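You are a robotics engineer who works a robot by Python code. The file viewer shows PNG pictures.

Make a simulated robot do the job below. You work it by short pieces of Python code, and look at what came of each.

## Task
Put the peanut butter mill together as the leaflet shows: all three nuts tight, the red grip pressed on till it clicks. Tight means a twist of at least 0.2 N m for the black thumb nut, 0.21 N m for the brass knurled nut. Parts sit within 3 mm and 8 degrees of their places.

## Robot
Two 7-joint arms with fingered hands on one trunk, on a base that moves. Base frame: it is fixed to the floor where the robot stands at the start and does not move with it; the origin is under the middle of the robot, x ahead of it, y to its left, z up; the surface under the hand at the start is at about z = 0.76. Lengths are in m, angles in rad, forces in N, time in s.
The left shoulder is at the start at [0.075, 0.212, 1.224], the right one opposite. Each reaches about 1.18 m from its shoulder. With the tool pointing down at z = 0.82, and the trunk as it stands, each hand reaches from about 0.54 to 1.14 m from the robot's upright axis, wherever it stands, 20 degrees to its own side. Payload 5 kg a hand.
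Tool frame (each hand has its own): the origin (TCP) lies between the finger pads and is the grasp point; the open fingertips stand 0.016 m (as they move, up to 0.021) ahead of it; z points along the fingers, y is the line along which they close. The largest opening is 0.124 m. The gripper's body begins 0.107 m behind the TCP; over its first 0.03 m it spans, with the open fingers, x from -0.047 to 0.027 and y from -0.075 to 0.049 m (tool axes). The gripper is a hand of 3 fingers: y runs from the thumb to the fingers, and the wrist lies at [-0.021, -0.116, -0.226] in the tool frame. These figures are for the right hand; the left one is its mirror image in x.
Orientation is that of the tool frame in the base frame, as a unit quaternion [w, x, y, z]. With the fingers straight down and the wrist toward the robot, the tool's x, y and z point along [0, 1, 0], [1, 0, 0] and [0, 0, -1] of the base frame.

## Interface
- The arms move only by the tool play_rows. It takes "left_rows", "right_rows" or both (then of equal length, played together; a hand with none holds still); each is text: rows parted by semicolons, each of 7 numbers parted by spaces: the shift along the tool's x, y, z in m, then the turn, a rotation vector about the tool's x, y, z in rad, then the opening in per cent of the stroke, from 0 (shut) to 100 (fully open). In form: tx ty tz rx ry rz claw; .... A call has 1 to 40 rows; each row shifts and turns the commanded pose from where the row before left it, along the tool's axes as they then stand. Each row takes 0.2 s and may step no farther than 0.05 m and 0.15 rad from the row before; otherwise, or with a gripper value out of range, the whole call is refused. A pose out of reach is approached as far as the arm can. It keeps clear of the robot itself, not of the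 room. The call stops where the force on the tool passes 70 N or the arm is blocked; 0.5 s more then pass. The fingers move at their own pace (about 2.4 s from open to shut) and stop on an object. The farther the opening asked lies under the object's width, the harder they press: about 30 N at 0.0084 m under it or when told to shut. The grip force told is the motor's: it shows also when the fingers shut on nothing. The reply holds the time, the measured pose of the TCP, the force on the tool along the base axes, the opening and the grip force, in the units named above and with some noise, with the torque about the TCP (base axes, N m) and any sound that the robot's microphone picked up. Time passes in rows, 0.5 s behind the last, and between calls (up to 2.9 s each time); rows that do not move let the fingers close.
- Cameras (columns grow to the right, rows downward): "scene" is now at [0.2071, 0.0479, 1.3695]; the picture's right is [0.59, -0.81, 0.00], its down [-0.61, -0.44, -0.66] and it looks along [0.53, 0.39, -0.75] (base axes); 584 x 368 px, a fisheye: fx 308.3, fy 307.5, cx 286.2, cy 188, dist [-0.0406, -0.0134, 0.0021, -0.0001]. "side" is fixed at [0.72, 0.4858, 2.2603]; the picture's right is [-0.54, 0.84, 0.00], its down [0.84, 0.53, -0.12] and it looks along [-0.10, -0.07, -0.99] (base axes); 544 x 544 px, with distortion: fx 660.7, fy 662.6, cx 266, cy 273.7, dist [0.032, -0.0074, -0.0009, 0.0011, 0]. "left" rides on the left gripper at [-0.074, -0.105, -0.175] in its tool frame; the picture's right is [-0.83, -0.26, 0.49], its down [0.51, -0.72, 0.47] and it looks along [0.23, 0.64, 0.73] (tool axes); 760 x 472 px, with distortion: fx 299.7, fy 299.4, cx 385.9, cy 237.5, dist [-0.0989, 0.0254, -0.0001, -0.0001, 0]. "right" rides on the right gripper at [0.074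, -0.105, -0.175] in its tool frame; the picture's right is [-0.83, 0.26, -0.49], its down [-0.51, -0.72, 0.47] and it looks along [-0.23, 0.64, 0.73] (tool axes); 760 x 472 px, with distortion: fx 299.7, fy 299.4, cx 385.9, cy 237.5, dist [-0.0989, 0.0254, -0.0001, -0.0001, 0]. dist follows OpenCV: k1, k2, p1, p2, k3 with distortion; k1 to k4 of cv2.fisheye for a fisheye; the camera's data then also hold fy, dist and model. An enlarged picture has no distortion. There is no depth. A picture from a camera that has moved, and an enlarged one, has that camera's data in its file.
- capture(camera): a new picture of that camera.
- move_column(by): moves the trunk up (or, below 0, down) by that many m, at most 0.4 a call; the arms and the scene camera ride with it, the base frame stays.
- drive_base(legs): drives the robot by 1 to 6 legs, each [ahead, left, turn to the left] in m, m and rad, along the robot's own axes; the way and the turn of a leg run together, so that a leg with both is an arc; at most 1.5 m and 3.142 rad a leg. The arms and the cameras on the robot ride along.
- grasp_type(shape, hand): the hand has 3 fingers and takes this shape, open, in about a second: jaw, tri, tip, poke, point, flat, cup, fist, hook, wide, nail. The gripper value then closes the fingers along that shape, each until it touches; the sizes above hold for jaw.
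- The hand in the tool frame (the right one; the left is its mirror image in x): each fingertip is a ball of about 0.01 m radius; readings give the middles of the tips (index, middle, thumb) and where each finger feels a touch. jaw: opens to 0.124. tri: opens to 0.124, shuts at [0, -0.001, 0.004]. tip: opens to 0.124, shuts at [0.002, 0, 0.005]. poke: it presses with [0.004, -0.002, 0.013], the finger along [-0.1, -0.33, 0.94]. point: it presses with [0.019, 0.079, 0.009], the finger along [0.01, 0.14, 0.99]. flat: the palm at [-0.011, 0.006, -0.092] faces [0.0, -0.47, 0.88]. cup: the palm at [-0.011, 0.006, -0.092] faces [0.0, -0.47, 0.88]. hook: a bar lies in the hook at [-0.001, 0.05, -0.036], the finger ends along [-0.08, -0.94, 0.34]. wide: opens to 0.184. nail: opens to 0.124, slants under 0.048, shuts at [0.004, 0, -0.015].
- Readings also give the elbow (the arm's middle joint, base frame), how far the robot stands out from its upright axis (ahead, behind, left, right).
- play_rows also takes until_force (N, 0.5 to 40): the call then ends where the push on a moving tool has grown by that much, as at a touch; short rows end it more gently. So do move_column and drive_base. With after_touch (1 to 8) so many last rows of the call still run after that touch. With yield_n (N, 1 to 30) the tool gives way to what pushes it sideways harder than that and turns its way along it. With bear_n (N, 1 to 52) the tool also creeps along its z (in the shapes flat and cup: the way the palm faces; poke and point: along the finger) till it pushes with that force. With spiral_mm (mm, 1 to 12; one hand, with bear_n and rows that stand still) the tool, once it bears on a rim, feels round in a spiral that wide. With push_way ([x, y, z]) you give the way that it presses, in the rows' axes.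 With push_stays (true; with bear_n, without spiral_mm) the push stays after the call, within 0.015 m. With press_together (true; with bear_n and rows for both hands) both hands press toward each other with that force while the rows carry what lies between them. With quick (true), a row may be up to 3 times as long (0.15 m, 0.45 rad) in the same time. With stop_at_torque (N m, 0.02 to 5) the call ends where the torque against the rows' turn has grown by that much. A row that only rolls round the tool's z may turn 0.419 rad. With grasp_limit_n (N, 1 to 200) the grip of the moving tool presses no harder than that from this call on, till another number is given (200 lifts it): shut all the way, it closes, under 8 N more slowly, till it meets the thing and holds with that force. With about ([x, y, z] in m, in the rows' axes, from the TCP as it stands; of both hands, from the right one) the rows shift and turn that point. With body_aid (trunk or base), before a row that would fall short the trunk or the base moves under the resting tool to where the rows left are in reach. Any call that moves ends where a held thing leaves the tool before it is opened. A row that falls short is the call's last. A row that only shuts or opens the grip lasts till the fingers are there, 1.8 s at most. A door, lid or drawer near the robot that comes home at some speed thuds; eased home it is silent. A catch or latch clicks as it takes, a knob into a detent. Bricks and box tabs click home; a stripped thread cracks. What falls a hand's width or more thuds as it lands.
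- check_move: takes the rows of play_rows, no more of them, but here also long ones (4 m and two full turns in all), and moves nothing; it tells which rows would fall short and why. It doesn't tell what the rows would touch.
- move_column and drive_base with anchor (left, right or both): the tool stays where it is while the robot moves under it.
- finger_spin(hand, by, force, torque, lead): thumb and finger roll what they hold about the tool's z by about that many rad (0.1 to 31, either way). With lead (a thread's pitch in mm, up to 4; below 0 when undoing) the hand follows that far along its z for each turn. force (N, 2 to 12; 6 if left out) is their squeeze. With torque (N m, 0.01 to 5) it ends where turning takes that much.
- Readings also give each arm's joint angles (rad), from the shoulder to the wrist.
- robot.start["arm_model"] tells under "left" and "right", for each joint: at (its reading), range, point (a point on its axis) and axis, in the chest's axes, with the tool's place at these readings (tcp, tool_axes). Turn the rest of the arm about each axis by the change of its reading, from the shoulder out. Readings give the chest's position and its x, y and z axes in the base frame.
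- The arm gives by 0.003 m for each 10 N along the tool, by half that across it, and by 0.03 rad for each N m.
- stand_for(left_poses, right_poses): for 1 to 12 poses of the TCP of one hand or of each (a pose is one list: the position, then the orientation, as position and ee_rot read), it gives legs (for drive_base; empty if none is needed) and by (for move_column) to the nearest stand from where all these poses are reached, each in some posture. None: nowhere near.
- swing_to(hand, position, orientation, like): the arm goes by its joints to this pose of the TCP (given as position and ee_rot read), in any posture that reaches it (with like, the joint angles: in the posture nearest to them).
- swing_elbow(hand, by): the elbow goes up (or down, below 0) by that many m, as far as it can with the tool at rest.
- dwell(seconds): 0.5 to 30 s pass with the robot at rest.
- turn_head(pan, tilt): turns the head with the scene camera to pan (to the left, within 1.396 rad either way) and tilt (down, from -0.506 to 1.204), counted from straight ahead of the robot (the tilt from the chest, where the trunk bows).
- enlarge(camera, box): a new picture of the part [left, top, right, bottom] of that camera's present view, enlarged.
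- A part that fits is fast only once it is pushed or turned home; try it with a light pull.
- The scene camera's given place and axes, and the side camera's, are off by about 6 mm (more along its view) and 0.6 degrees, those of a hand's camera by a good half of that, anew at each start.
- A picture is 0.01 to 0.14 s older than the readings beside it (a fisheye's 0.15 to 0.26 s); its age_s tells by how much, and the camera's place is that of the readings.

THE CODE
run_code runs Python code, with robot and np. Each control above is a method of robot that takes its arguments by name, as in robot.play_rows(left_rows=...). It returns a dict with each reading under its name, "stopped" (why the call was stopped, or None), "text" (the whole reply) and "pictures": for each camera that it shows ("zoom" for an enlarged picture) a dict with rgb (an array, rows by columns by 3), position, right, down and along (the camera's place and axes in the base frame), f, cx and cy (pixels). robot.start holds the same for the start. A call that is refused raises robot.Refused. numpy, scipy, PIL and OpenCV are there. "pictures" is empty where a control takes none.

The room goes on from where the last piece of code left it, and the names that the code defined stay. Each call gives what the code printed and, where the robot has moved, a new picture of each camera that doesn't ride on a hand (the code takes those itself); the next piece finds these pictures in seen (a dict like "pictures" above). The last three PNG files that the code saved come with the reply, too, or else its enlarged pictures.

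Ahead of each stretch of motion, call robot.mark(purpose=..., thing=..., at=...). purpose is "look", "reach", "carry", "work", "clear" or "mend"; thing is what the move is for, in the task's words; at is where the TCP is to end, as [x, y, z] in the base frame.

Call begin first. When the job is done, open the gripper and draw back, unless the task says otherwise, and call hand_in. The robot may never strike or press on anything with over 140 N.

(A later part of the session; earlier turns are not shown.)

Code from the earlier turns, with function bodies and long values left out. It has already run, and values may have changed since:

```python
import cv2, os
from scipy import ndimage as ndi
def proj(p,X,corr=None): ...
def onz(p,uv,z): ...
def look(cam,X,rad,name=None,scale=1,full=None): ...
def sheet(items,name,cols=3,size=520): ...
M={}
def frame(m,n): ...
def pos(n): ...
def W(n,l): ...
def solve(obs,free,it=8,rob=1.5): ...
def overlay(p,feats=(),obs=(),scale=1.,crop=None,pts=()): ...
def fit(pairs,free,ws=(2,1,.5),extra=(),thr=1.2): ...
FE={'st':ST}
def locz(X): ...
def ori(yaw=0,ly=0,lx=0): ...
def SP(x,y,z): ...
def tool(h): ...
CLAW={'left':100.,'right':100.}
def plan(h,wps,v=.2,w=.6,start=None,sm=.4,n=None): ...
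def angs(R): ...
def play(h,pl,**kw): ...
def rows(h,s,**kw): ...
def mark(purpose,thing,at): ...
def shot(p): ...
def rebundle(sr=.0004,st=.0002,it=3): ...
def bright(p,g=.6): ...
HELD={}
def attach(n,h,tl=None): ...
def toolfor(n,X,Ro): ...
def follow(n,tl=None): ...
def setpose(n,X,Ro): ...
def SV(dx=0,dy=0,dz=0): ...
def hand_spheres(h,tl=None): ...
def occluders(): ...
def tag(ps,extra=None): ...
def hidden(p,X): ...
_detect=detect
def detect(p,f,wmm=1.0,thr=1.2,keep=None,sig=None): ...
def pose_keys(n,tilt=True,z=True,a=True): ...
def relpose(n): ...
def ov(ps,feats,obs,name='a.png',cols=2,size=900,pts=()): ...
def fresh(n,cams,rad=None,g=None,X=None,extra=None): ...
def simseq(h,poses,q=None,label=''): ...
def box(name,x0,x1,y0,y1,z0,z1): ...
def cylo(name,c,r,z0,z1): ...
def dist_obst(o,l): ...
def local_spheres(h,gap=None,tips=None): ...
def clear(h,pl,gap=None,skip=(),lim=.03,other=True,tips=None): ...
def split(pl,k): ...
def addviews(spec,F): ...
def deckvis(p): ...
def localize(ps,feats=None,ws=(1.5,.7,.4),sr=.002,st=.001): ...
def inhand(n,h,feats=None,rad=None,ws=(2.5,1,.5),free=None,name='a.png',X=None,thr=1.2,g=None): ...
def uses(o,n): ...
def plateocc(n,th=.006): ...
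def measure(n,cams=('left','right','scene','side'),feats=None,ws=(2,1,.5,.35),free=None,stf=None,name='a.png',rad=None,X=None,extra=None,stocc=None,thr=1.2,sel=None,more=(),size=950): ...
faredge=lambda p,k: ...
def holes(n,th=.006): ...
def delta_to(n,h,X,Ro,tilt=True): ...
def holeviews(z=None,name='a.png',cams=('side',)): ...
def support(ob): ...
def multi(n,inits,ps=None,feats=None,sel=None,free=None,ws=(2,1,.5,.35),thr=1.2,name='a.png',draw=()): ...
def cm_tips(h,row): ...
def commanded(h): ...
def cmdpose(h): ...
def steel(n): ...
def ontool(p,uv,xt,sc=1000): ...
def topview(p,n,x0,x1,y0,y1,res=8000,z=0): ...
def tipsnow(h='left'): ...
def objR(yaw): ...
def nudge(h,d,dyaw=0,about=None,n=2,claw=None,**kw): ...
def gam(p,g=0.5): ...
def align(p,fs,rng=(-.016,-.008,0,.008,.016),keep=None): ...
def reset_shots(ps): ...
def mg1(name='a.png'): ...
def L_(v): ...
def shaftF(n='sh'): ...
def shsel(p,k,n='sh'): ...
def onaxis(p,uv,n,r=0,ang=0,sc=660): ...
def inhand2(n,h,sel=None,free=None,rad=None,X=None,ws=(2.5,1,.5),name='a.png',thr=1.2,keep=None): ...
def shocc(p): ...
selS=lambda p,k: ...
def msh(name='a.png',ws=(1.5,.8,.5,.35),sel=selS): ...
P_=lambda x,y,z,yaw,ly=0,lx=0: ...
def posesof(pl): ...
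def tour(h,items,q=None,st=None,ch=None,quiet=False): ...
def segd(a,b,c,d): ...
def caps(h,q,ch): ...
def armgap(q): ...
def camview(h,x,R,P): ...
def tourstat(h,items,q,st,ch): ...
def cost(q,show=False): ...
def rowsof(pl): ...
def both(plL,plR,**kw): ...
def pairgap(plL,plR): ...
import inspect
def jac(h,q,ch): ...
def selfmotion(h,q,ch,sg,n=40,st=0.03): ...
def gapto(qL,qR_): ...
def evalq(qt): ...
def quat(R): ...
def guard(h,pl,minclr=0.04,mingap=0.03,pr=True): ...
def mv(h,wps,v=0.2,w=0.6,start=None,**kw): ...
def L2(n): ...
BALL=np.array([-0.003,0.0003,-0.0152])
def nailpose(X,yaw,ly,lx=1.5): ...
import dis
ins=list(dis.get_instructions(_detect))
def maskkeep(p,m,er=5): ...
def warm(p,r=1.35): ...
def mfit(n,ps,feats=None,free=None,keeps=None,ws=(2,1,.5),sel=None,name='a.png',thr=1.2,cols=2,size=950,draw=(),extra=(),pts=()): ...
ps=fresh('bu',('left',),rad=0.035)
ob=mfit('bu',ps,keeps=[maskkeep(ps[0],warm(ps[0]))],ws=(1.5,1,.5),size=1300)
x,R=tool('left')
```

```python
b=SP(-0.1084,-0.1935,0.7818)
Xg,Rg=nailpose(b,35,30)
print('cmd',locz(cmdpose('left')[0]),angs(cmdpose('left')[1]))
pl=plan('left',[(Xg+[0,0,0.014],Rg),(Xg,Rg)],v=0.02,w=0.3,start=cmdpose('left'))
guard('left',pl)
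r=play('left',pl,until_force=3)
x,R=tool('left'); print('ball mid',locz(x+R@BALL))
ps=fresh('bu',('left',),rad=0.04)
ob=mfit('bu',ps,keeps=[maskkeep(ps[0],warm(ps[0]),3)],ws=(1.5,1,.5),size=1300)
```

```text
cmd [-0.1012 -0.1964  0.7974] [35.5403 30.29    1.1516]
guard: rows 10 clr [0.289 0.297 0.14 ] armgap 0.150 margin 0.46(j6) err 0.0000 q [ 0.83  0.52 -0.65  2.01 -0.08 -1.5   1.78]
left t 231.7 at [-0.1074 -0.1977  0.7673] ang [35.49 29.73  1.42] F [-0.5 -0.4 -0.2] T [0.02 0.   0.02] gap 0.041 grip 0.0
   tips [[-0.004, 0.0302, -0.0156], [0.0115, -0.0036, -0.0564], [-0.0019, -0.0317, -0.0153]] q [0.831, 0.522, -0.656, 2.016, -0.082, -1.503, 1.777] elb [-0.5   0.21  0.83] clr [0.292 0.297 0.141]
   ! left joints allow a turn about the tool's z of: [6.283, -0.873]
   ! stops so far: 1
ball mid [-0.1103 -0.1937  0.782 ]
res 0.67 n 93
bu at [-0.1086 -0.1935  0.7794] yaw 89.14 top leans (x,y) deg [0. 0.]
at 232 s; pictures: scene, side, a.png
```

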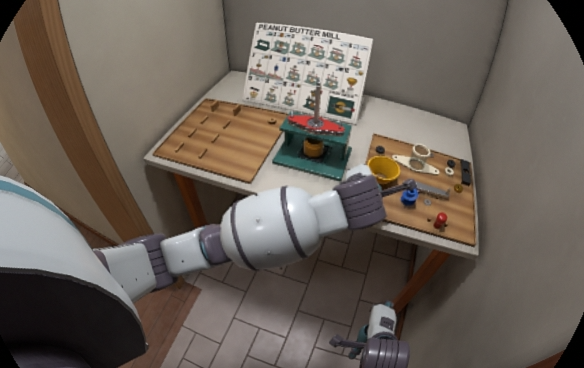

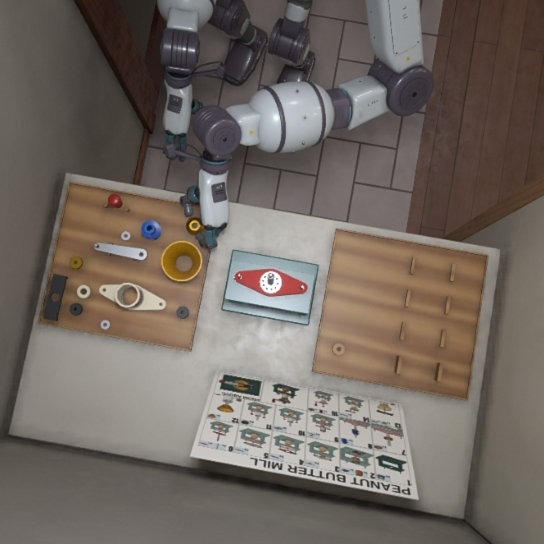

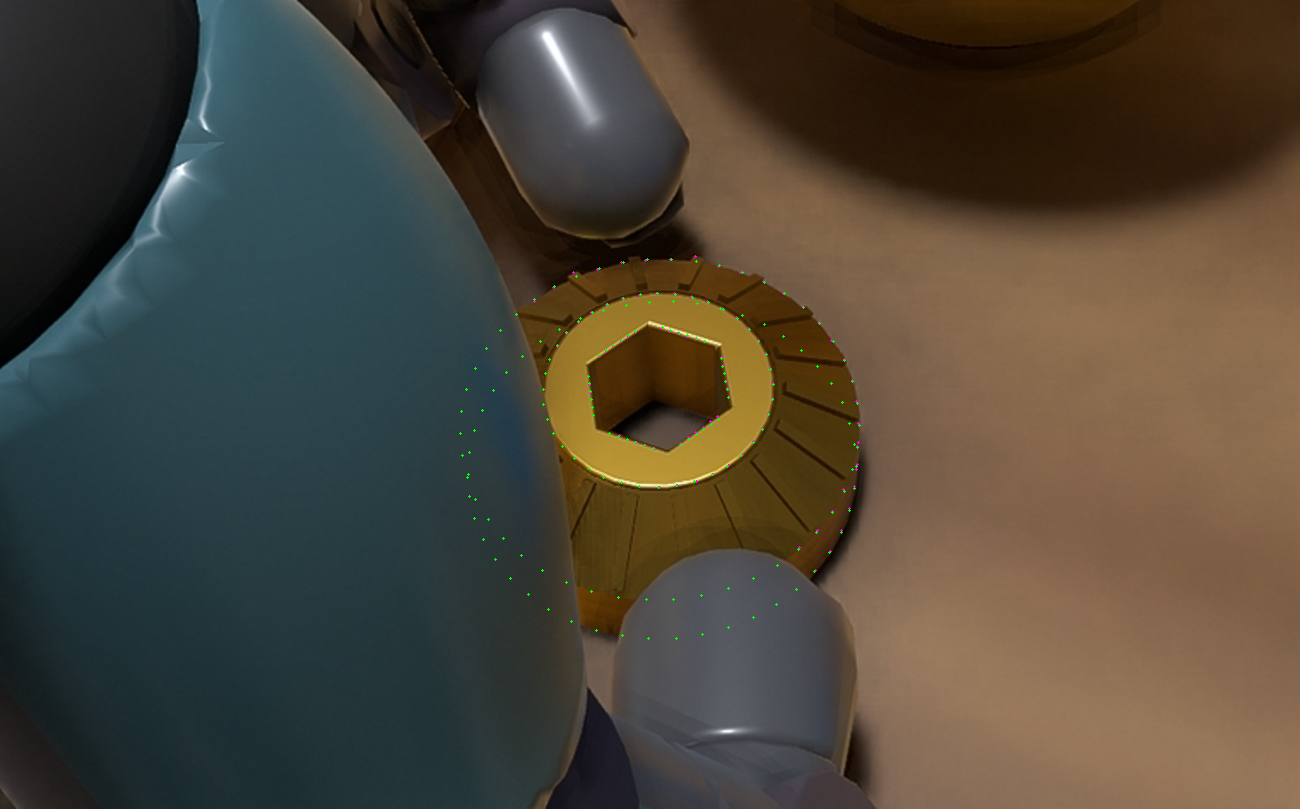

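```python
r=rows('left',';'.join(['0 0 0 0 0 0 15']*3),grasp_limit_n=12); CLAW['left']=15
print([l for l in r['text'].split('\n') if 'touch' in l or 'feel' in l])
x,R=tool('left'); print('ball mid',locz(x+R@BALL))
ps=fresh('bu',('left',),rad=0.04)
ob=mfit('bu',ps,keeps=[maskkeep(ps[0],warm(ps[0]),3)],ws=(1.5,1,.5),size=1300)
```

```text
left t 233.2 at [-0.1074 -0.1977  0.7673] ang [35.48 29.75  1.42] F [ 0.7  0.2 -1. ] T [ 0.   -0.02 -0.01] gap 0.0333 grip 11.8
   tips [[-0.0046, 0.0276, -0.0141], [0.0116, -0.0042, -0.068], [-0.0031, -0.0271, -0.0157]] q [0.831, 0.522, -0.656, 2.016, -0.082, -1.503, 1.777] elb [-0.5   0.21  0.83] clr [0.292 0.297 0.141]
   ! left_mean force: [-0.1, 0.17, 0.33]
   ! left_touch: [[0.0001, 0.0209, -0.0059], -, [0.003, -0.0202, -0.0065]]
   ! right_mean force: [0.11, 0.03, 0.03]
   ! left joints allow a turn about the tool's z of: [6.283, -0.873]
   ! stops so far: 1
['left_touch: [[0.0001, 0.0209, -0.0059], -, [0.003, -0.0202, -0.0065]]']
ball mid [-0.1104 -0.1937  0.782 ]
res 0.78 n 71
bu at [-0.1092 -0.194   0.7794] yaw 89.32 top leans (x,y) deg [0. 0.]
at 233 s; pictures: scene, side, a.png
```

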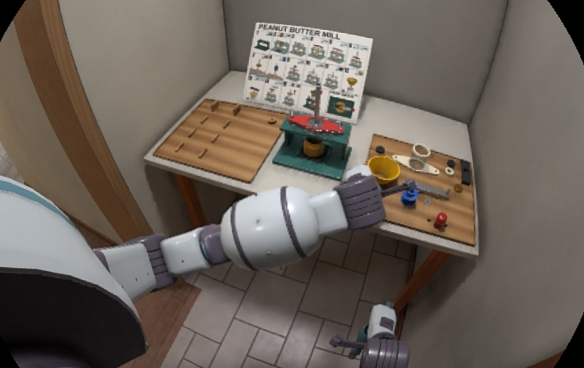

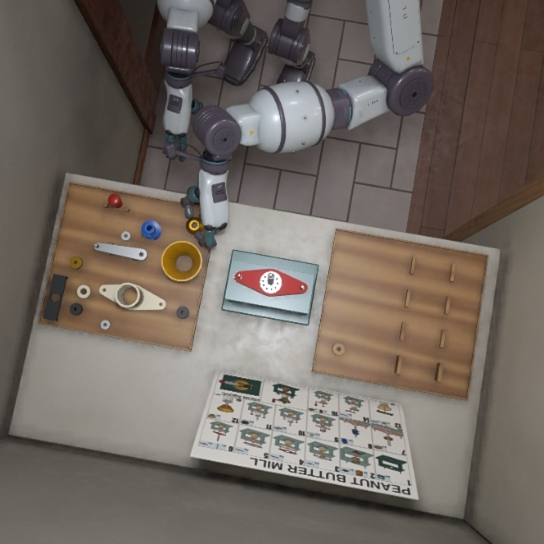

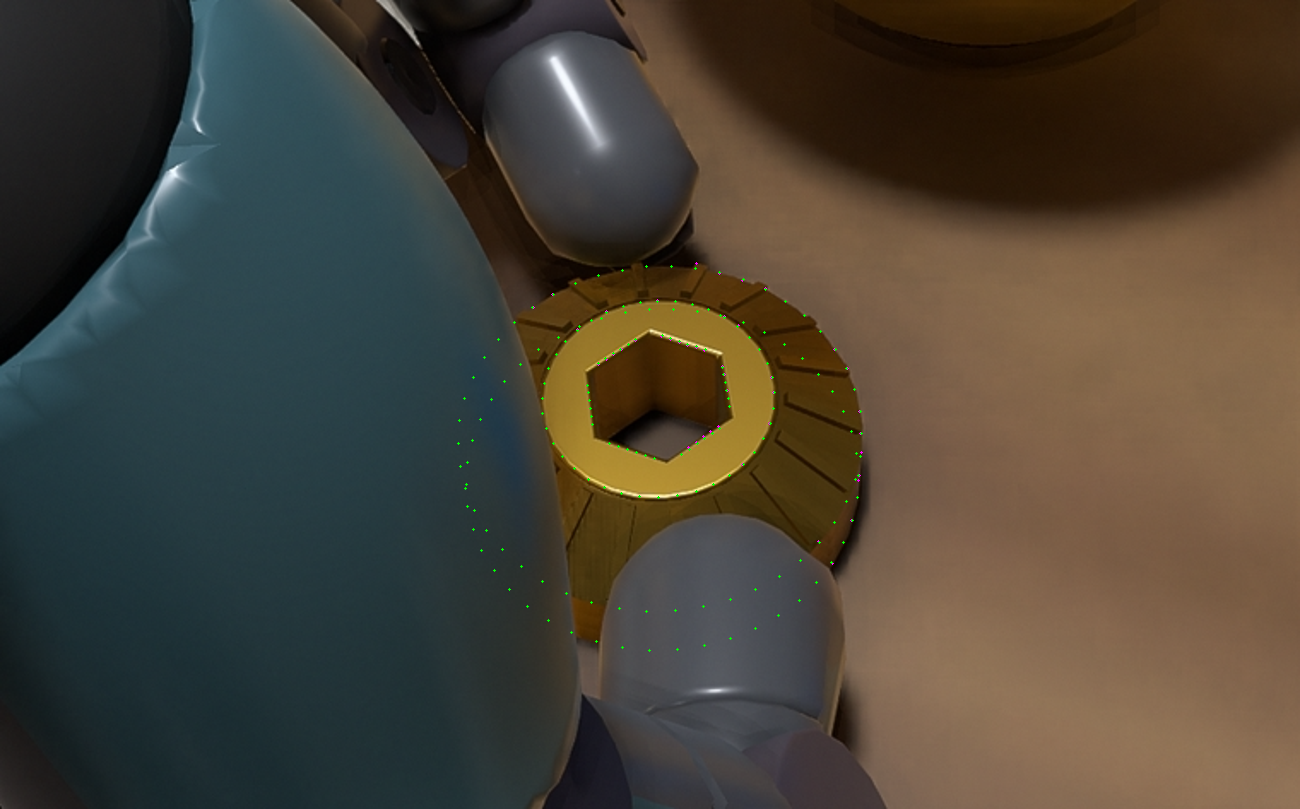

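```python
attach('bu','left')
mark('carry','brass burr',SP(0,0,0.887))
r=rows('left',';'.join(nudge('left',(0,0,0.010),n=5)))
follow('bu')
ps=fresh('bu',('left',),rad=0.04)
print('pred',L2('bu'))
ob=mfit('bu',ps,keeps=[maskkeep(ps[0],warm(ps[0]),3)],free=pose_keys('bu',True,True,True),ws=(1.5,1,.5),size=1300)
```

```text
left t 234.5 at [-0.1061 -0.1984  0.776 ] ang [35.37 29.88  1.36] F [ 0.  -0.2 -0.2] T [ 0.02 -0.01  0.01] gap 0.0333 grip 12.1
   tips [[-0.0046, 0.0276, -0.0141], [0.0121, -0.0028, -0.0708], [-0.0031, -0.0271, -0.0157]] q [0.838, 0.52, -0.649, 2.026, -0.073, -1.518, 1.766] elb [-0.49  0.2   0.84] clr [0.292 0.297 0.144]
   ! left_touch: [[0.0, 0.0214, -0.0055], -, [0.0032, -0.0202, -0.006]]
   ! left joints allow a turn about the tool's z of: [6.283, -1.222]
   ! stops so far: 1
pred [-0.1078 -0.1947  0.7881]
res 0.79 n 74
bu at [-0.1081 -0.1948  0.7884] yaw 89.15 top leans (x,y) deg [0.24 0.52]
at 235 s; pictures: scene, side, a.png
```

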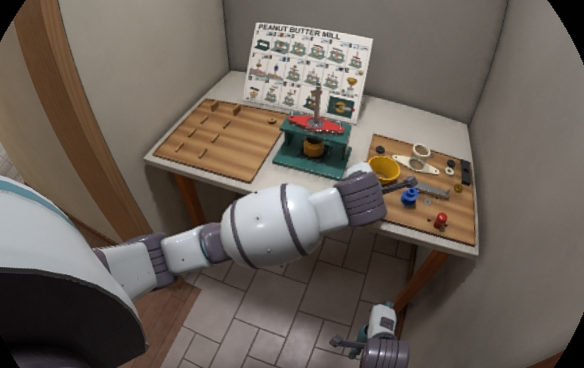

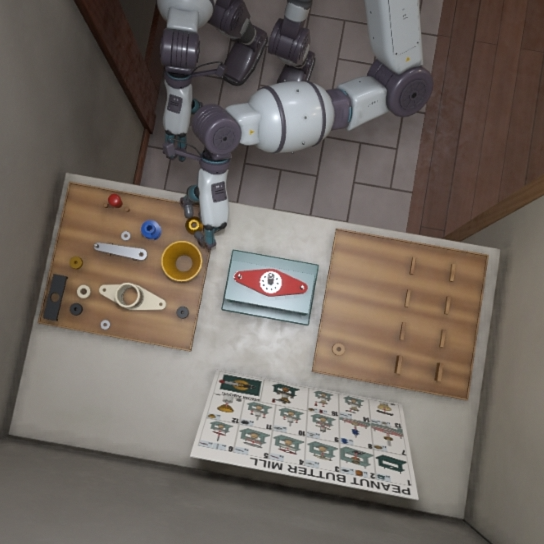

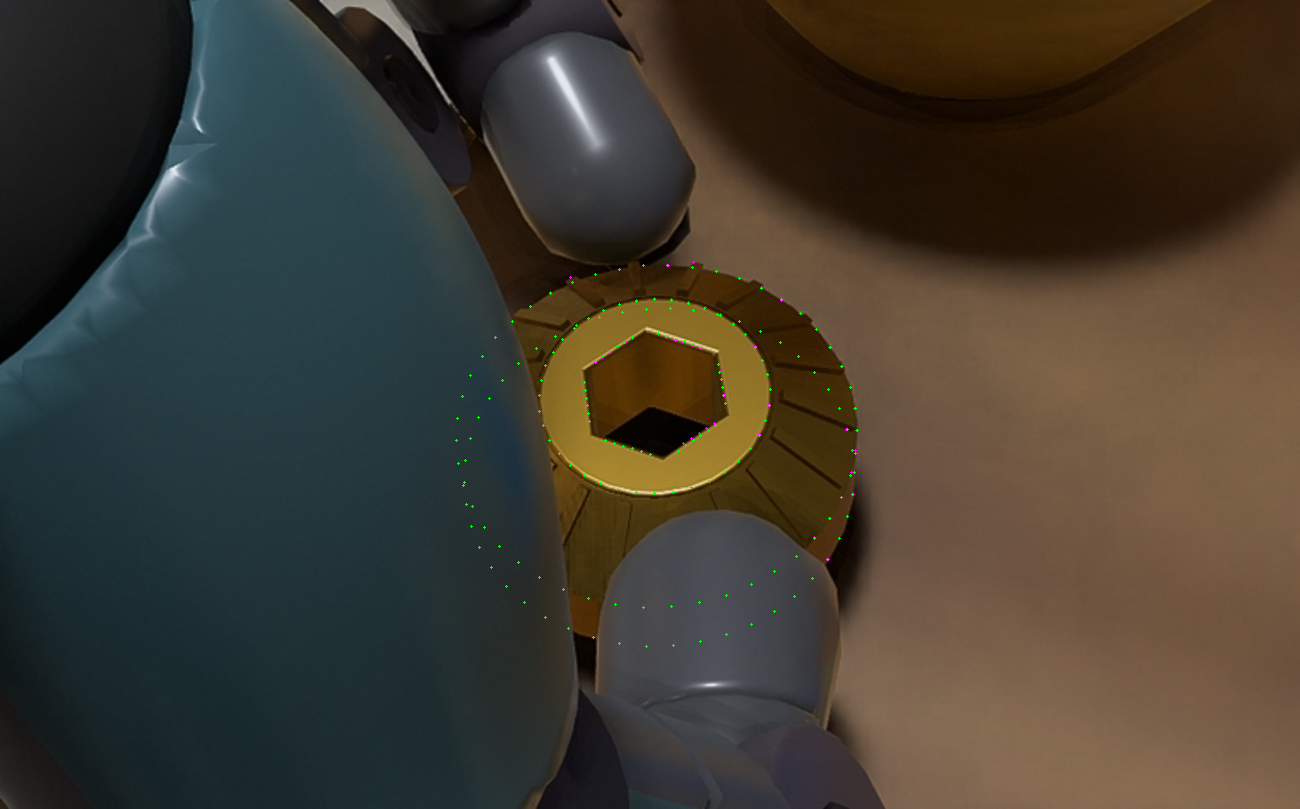

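```python
attach('bu','left')
print(HELD['bu'][2], )
Rs,os_=frame(M,'sh'); tip=W('sh',[0,0,0.1364]); print(locz(tip))
Ro=objR(85.5)
Xa,Ra=toolfor('bu',tip+[0,0,0.0136+0.009],Ro); print(locz(Xa),angs(Ra))
x,R=tool('left')
wps=[(x+[0,0,0.05],R),(SP(-0.06,-0.105,1.0),ori(33,30,1.4)),(Xa+SV(-0.02,-0.035,0.012),Ra),(Xa+[0,0,0.008],Ra),(Xa,Ra,{'v':0.02})]
pl=plan('left',wps,v=0.11,w=0.4,start=cmdpose('left'))
guard('left',pl); clear('left',pl)
h_,Rr,t_=HELD['bu']
for Xi,Qi,c in pl[1]:
    o=locz(Xi+Qi@t_); print(o.round(3), 'r %.3f'%np.hypot(*o[:2]), end=' | ')
```

```text
[-0.0026  0.0008 -0.0127]
[-0.0009 -0.0009  1.0215]
[ 0.0009 -0.0045  1.0317] [31.7085 29.5953  1.855 ]
guard: rows 22 clr [0.172 0.297 0.146] armgap 0.158 margin 0.25(j6) err 0.0000 q [ 1.07  0.78 -0.23  2.04  0.49 -1.62  1.39]
clear: shaft 15.0 mm (row 22), table 19.3 mm (row 1), hop 17.8 mm (row 1)
[-0.107 -0.194  0.795] r 0.222 | [-0.108 -0.194  0.811] r 0.222 | [-0.107 -0.193  0.832] r 0.221 | [-0.105 -0.188  0.851] r 0.215 | [-0.1   -0.178  0.869] r 0.204 | [-0.095 -0.168  0.888] r 0.193 | [-0.09  -0.158  0.906] r 0.182 | [-0.085 -0.149  0.925] r 0.171 | [-0.08  -0.139  0.943] r 0.160 | [-0.075 -0.129  0.961] r 0.149 | [-0.071 -0.119  0.98 ] r 0.138 | [-0.066 -0.109  0.998] r 0.127 | [-0.059 -0.097  1.013] r 0.113 | [-0.05  -0.082  1.025] r 0.096 | [-0.04  -0.067  1.036] r 0.078 | [-0.03  -0.051  1.046] r 0.059 | [-0.02  -0.035  1.053] r 0.040 | [-0.01  -0.017  1.054] r 0.020 | [-0.003 -0.005  1.051] r 0.005 | [-0.001 -0.001  1.048] r 0.001 | [-0.001 -0.001  1.045] r 0.001 | [-0.001 -0.001  1.044] r 0.001 |
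at 235 s; pictures: scene, side
```

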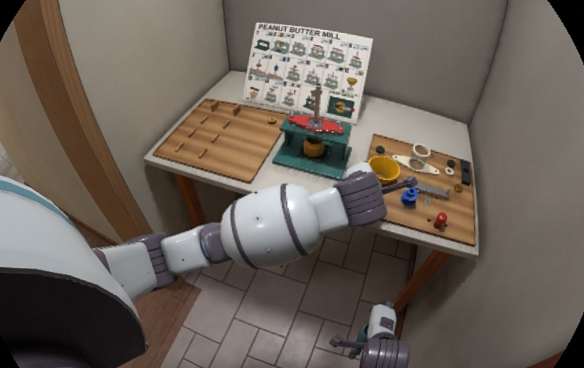

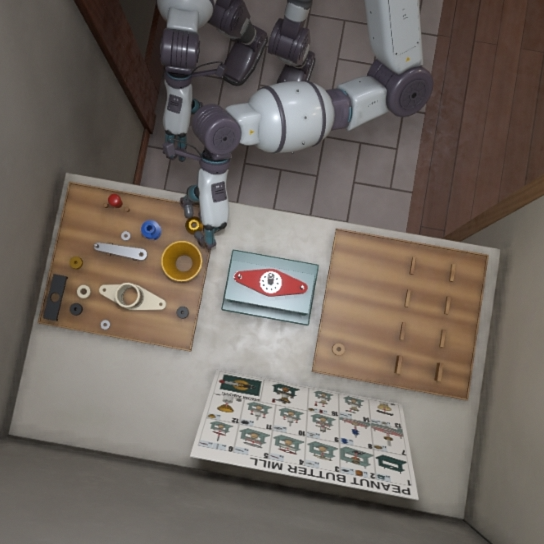

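```python
r=play('left',pl)
follow('bu'); print('pred',L2('bu'))
ps=fresh('bu',('left','scene'),rad=0.04,X=W('sh',[0,0,0.14]))
ob=mfit('bu',ps[:1],keeps=[maskkeep(ps[0],warm(ps[0],1.8),0)],free=pose_keys('bu',True,True,True),ws=(1.5,1,.5),name=None)
ov(ps,list(FE['bu'].values())+list(FE['sh'].values()),ob,'a.png',2,950)
print(FE['sh'].keys())
```

```text
left t 239.2 at [-0.0012 -0.0046  1.0315] ang [32.15 29.74  2.29] F [-0.3 -0.3 -1.3] T [-0.02  0.03 -0.02] gap 0.0331 grip 11.9
   tips [[-0.0046, 0.0276, -0.0141], [0.0121, -0.0028, -0.0708], [-0.0031, -0.0271, -0.0157]] q [1.065, 0.782, -0.232, 2.049, 0.478, -1.627, 1.398] elb [-0.42  0.3   0.95] clr [0.173 0.499 0.231]
   ! left_touch: [[-0.0006, 0.0208, -0.0054], -, [0.0025, -0.0198, -0.0063]]
   ! left joints allow a turn about the tool's z of: [4.363, -1.396]
   ! stops so far: 1
pred [-0.0031 -0.001   1.0439]
res 0.81 n 53
bu at [-0.0026 -0.0009  1.0431] yaw 85.60 top leans (x,y) deg [-1.82  0.55]
dict_keys(['col', 'tip', 'v0', 'b0', 'w0', 'v1', 'b1', 'w1', 'v2', 'b2', 'w2', 'v3', 'b3', 'w3', 'v4', 'b4', 'w4', 'v5', 'b5', 'w5', 'thr', 'pil'])
at 239 s; pictures: scene, side, a.png
```

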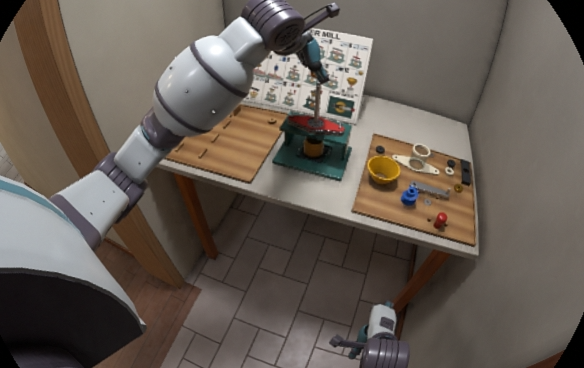

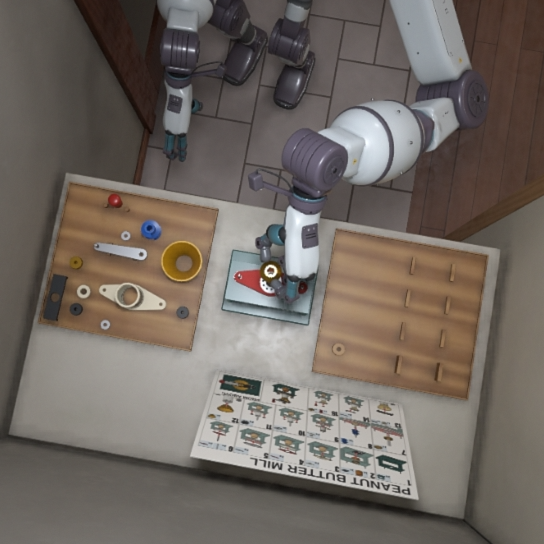

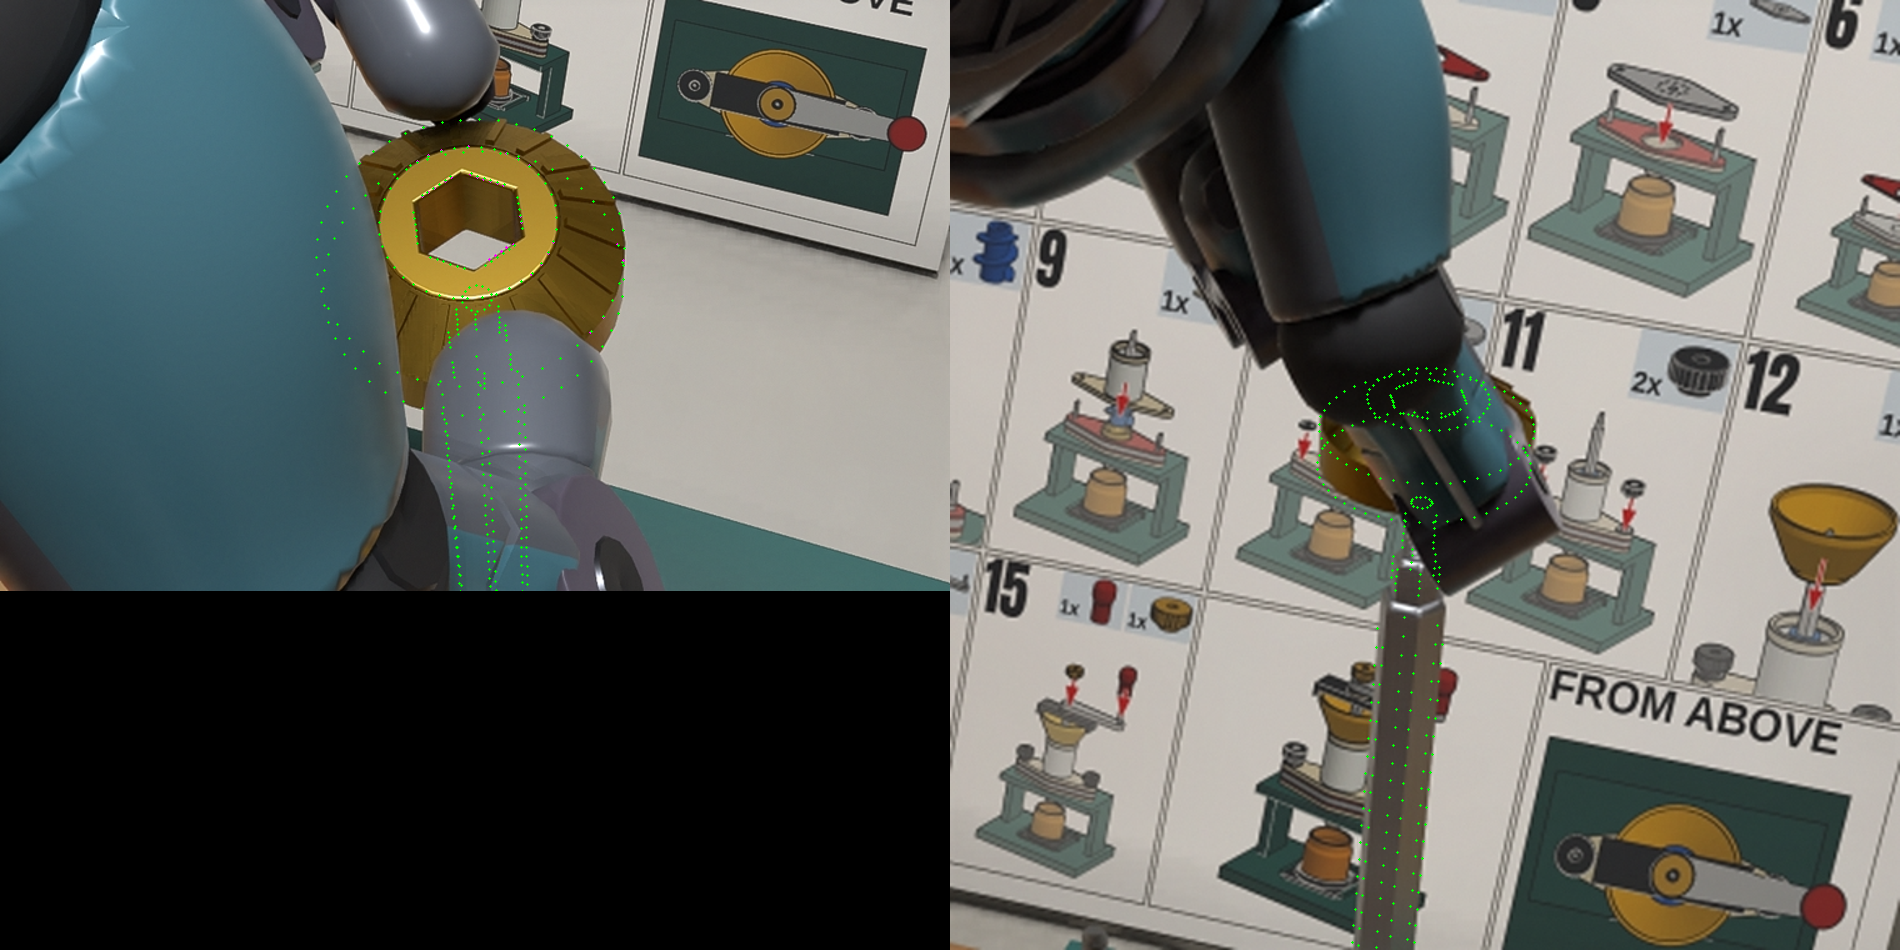

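```python
p=look('side',pos('bu'),0.03); p=tag([p])[0]
ov([p],list(FE['bu'].values())+[FE['sh'][k] for k in ('tip','thr','w0','w1','w2','w3','w4','w5')],[],'a.png',1,1100)
sheet([p],'b.png',1,1100)
```

```text
at 239 s; pictures: a.png, b.png
```

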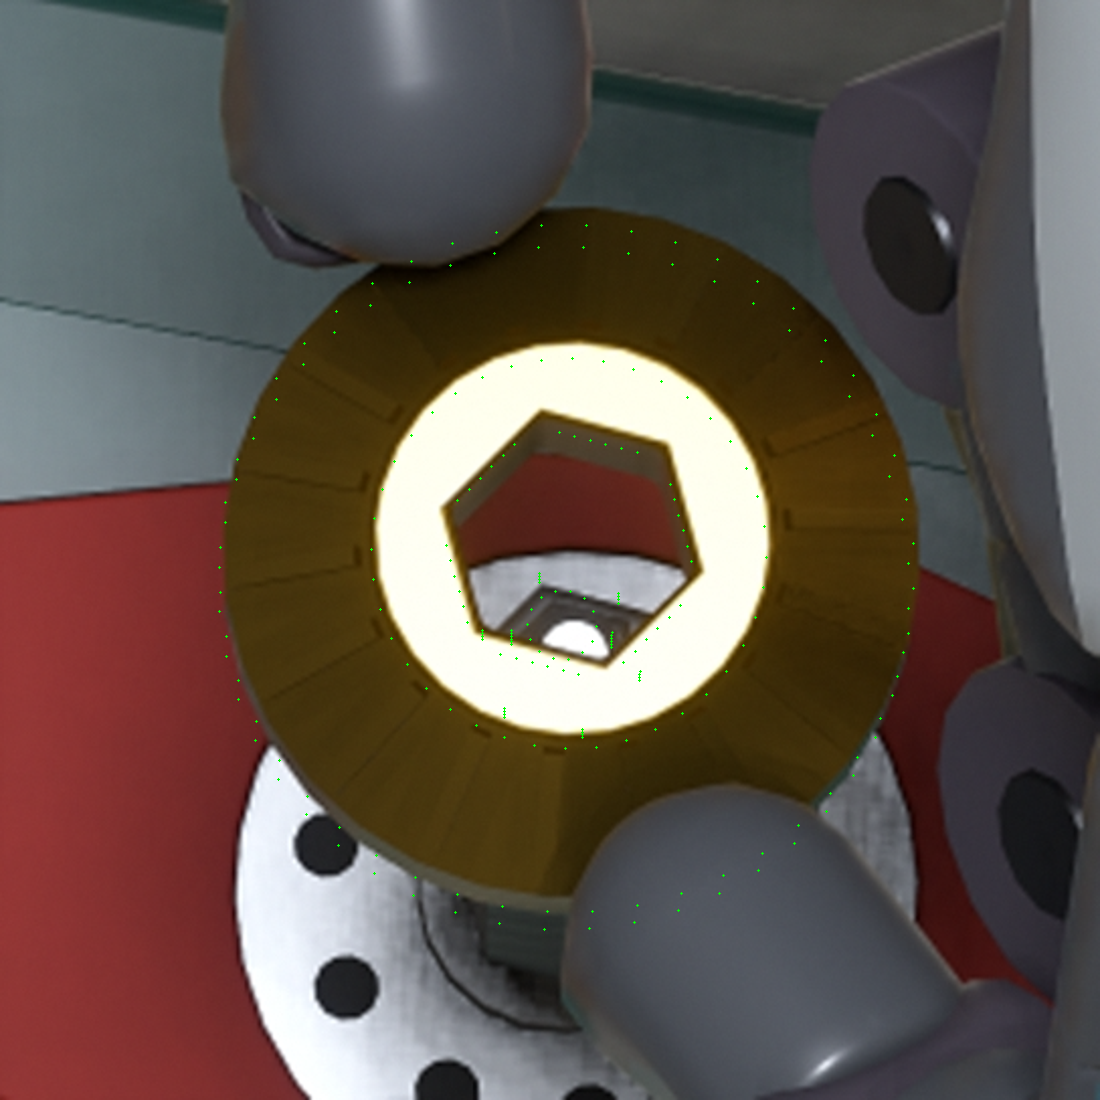

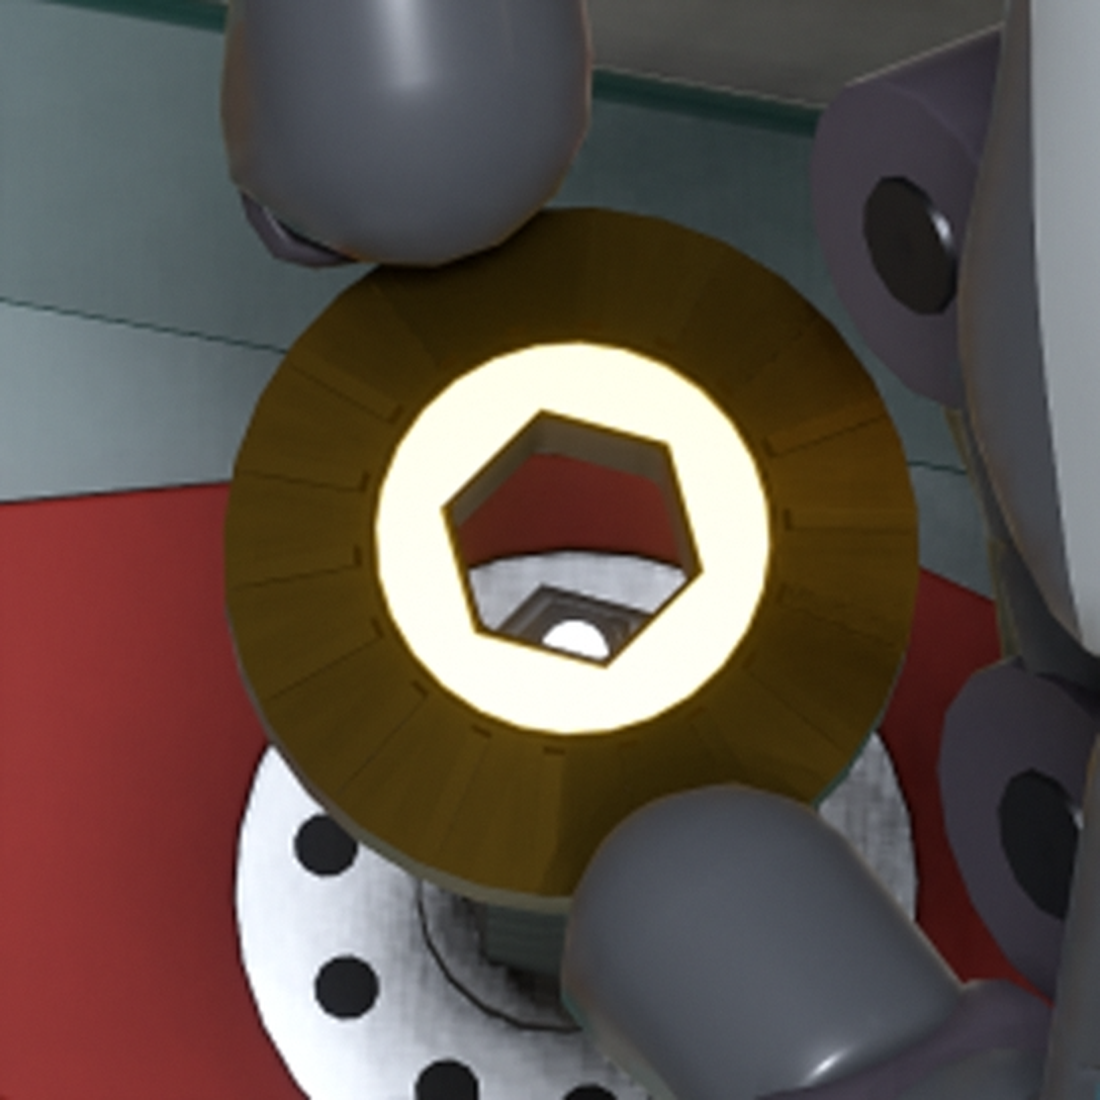

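```python
H_,W_=p['rgb'].shape[:2]; s=W_/1100; print(H_,W_)
def sidept(p,uv,z): return locz(onz(p,np.array(uv,float),z))
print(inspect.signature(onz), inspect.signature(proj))
g=cv2.cvtColor(np.array(p['rgb']),cv2.COLOR_RGB2GRAY).astype(float)
def circfit(P):
    A=np.c_[2*P,np.ones(len(P))]; c=np.linalg.lstsq(A,(P**2).sum(1),rcond=None)[0]; return c[:2],np.sqrt(c[2]+c[0]**2+c[1]**2)
def radial(g,c,r0,r1,angs_,sgn=-1):
    P=[]
    for a in np.radians(angs_):
        rr=np.arange(r0,r1,.2); d=np.array([np.cos(a),np.sin(a)])
        v=ndi.map_coordinates(g,[c[1]+rr*d[1],c[0]+rr*d[0]],order=3); gr=sgn*np.gradient(v); P.append(c+rr[gr.argmax()]*d)
    return np.array(P)
c1,r1=circfit(radial(g,np.array([573,538])*s,180*s,215*s,range(0,360,10)))
c2,r2=circfit(radial(g,np.array([575,652])*s,22*s,45*s,range(200,360,10)))
print(c1/s,r1/s,c2/s,r2/s)
a=sidept(p,c1,1.0435); b=sidept(p,c2,1.0215); print(a,b,(b-a)*1000)
```

```text
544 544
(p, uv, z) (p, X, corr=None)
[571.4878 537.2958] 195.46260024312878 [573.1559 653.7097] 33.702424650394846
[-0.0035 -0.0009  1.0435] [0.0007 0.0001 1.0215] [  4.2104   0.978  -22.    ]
at 239 s; pictures: none, as the robot has not moved
```

```python
rw=nudge('left',(0.0042,0.001,-0.003),n=2)+nudge('left',(0,0,-0.0205),n=6)
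r=rows('left',';'.join(rw),until_force=2.5)
follow('bu'); print('pred',L2('bu'))
def sidelook(X,rad=0.03,name='b.png',size=1100):
    p=tag([look('side',X,rad)])[0]; sheet([p],name,1,size); return p
p=sidelook(pos('bu'))
```

```text
left t 241.3 at [ 0.0032 -0.0036  1.0089] ang [32.19 29.66  2.27] F [ 0.5 -0.  -0.7] T [ 0.01 -0.02  0.01] gap 0.0327 grip 12.2
   tips [[-0.0046, 0.0276, -0.0141], [0.0121, -0.0028, -0.0708], [-0.0023, -0.0289, -0.0161]] q [1.03, 0.775, -0.234, 2.033, 0.456, -1.583, 1.396] elb [-0.43  0.3   0.94] clr [0.177 0.499 0.222]
   ! left_touch: [[-0.0002, 0.0202, -0.0058], -, [0.0035, -0.0195, -0.0065]]
   ! left joints allow a turn about the tool's z of: [4.363, -1.571]
   ! stops so far: 1
pred [ 0.0014 -0.0001  1.0213]
at 241 s; pictures: scene, side, b.png
```

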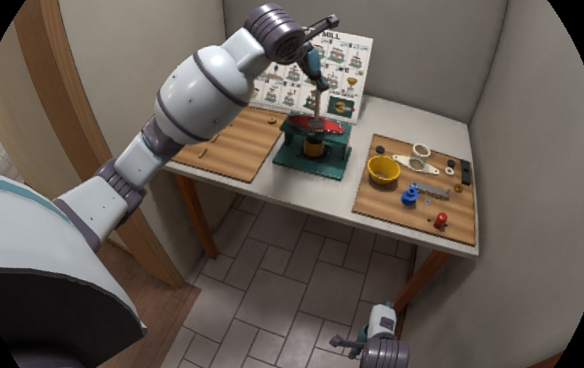

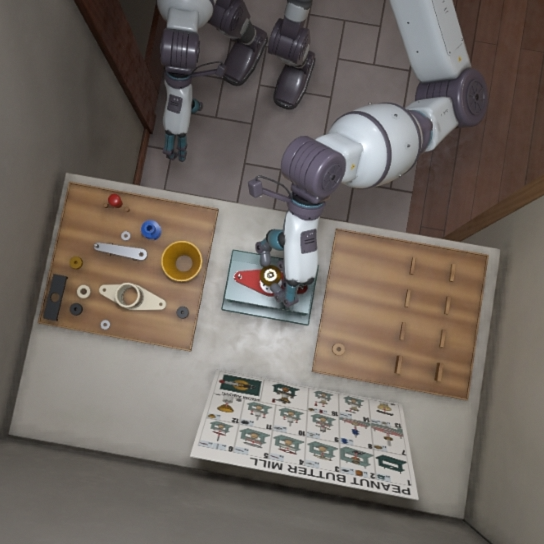

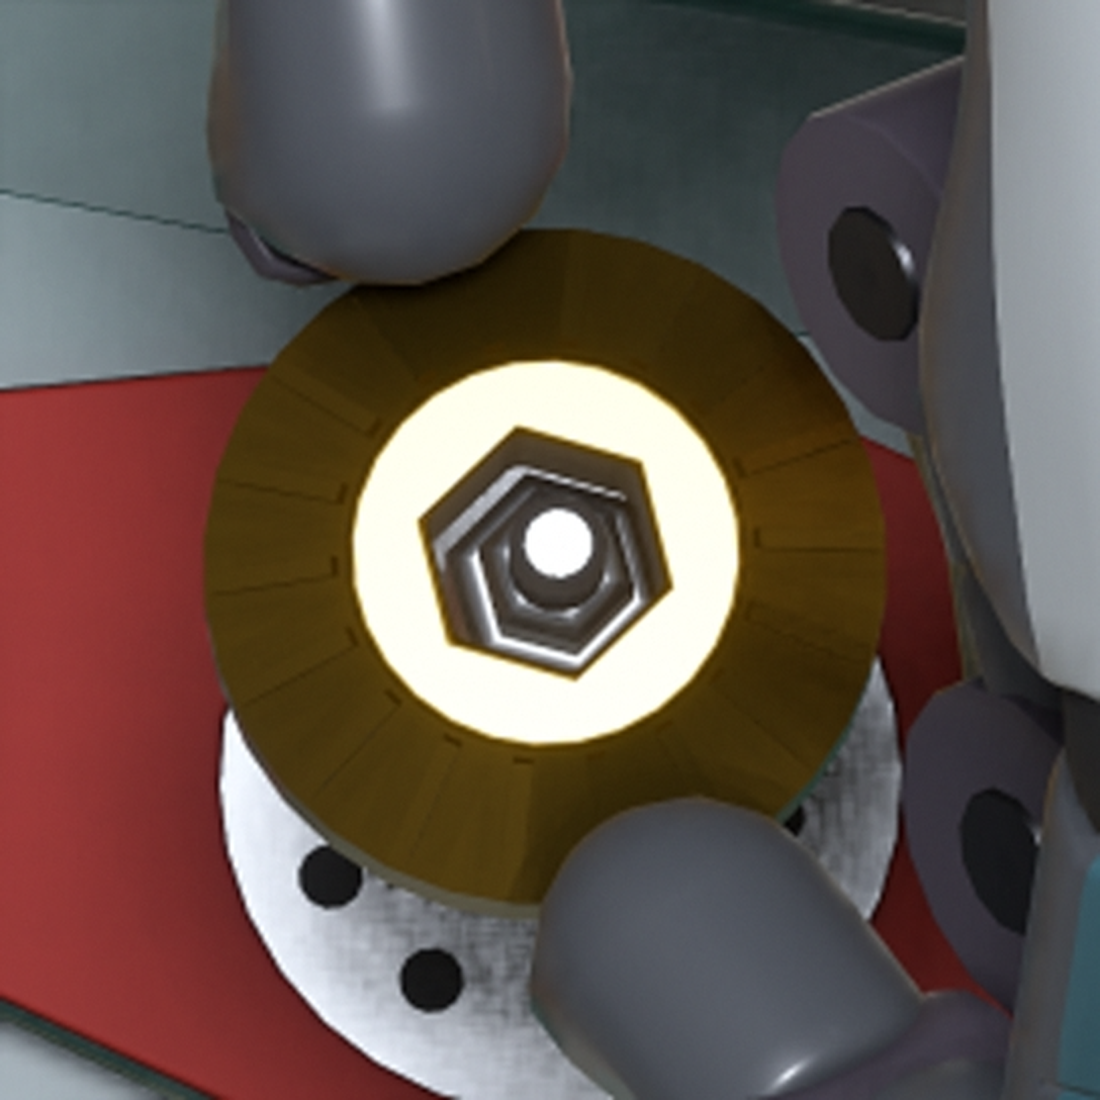

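```python
rw=nudge('left',(-0.0009,0.0006,-0.001),n=1)+nudge('left',(0,0,-0.009),n=4)+nudge('left',(0,0,-0.06),n=12)
r=rows('left',';'.join(rw),until_force=2.5)
print(r['stopped'])
follow('bu'); print('pred',L2('bu'))
p=sidelook(pos('bu'),0.035)
```

```text
left t 245.1 at [ 0.001  -0.0023  0.9391] ang [32.04 29.75  2.17] F [-1.  -0.2 -0.7] T [-0.03 -0.03 -0.01] gap 0.0326 grip 12.2
   tips [[-0.0042, 0.0262, -0.0143], [0.0121, -0.0028, -0.0708], [-0.0023, -0.0289, -0.0161]] q [0.911, 0.77, -0.241, 2.012, 0.393, -1.461, 1.419] elb [-0.46  0.31  0.92] clr [0.188 0.501 0.19 ]
   ! left_touch: [[-0.0004, 0.0206, -0.006], -, [0.0033, -0.0196, -0.0058]]
   ! left joints allow a turn about the tool's z of: [1.222, -1.571]
   ! stops so far: 1
None
pred [-0.0008  0.0012  0.9514]
at 245 s; pictures: scene, side, b.png
```

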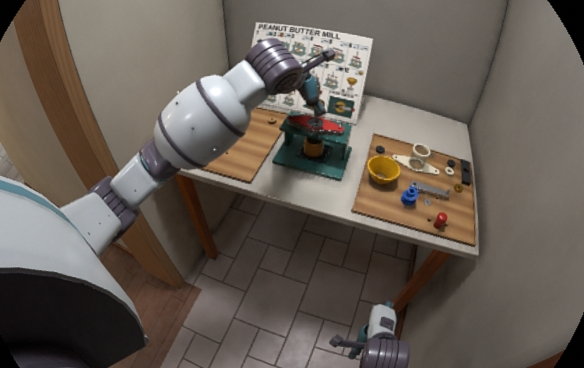

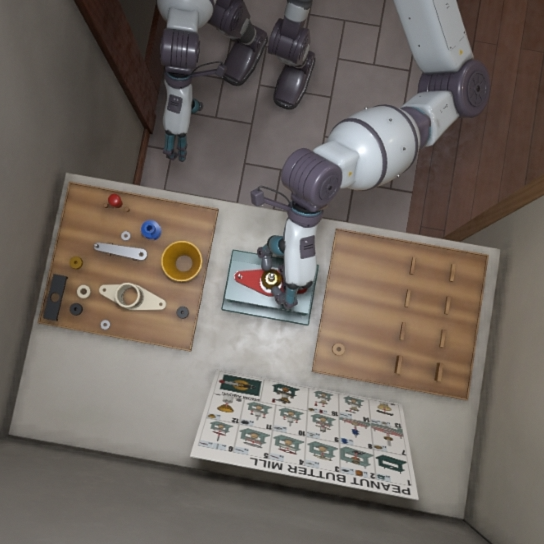

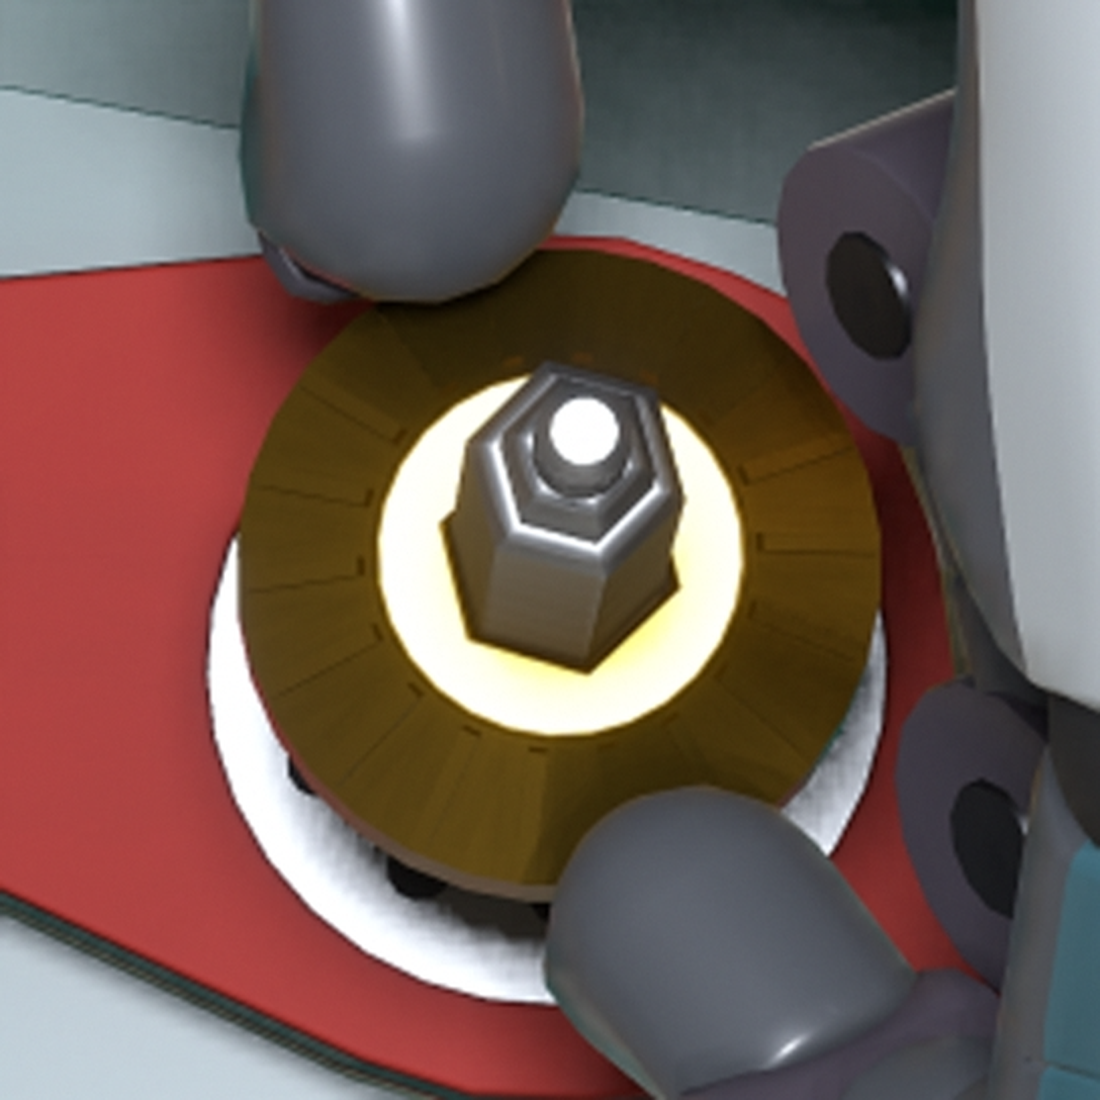

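```python
def sidecirc(p,X,r,angs_=range(0,360,10),tol=0.001,sgn=-1,chan=None,it=2):
    """circle of radius r (m) about X (base), horizontal; returns centre in stand coords and radius"""
    im=np.array(p['rgb']).astype(float); g=im.mean(2) if chan is None else im@np.array(chan,float)
    X=np.array(X,float)
    for _ in range(it):
        P=[]
        for a in np.radians(list(angs_)):
            d=SV(np.cos(a),np.sin(a),0); rr=np.linspace(r-tol,r+tol,61); uv=proj(p,X+rr[:,None]*d)
            v=ndi.map_coordinates(g,[uv[:,1],uv[:,0]],order=3); gr=np.gradient(v); gr=np.abs(gr) if sgn==0 else sgn*gr
            P.append((X+rr[gr.argmax()]*d)[:2])
        P=np.array(P); c,rf=circfit(P-X[:2]); e=np.abs(np.linalg.norm(P-X[:2]-c,axis=1)-rf); ok=e<max(2.5*np.median(e),5e-5); c,rf=circfit(P[ok]-X[:2]); X[:2]+=c
    return locz(X),rf,float(e[ok].std())
print(sidecirc(p,pos('bu'),0.01155,[a for a in range(0,360,10) if not 130<a<230],0.0015))
print(sidecirc(p,SP(-0.001,0.002,1.0215),0.002,range(0,360,15),0.0012))
print(sidecirc(p,SP(0,-0.0006,0.885),0.0225,range(-90,10,5),0.0015,chan=(0,1,0)))
```

```text
(array([0.    , 0.0015, 0.9514]), np.float64(0.011481436479611409), 1.4059218212975825e-05)
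(array([0.0001, 0.0025, 1.0215]), np.float64(0.002010097740570376), 1.3055678486465778e-05)
(array([0.0003, 0.0011, 0.885 ]), np.float64(0.02244078356708865), 1.1264355341494125e-05)
at 245 s; pictures: none, as the robot has not moved
```

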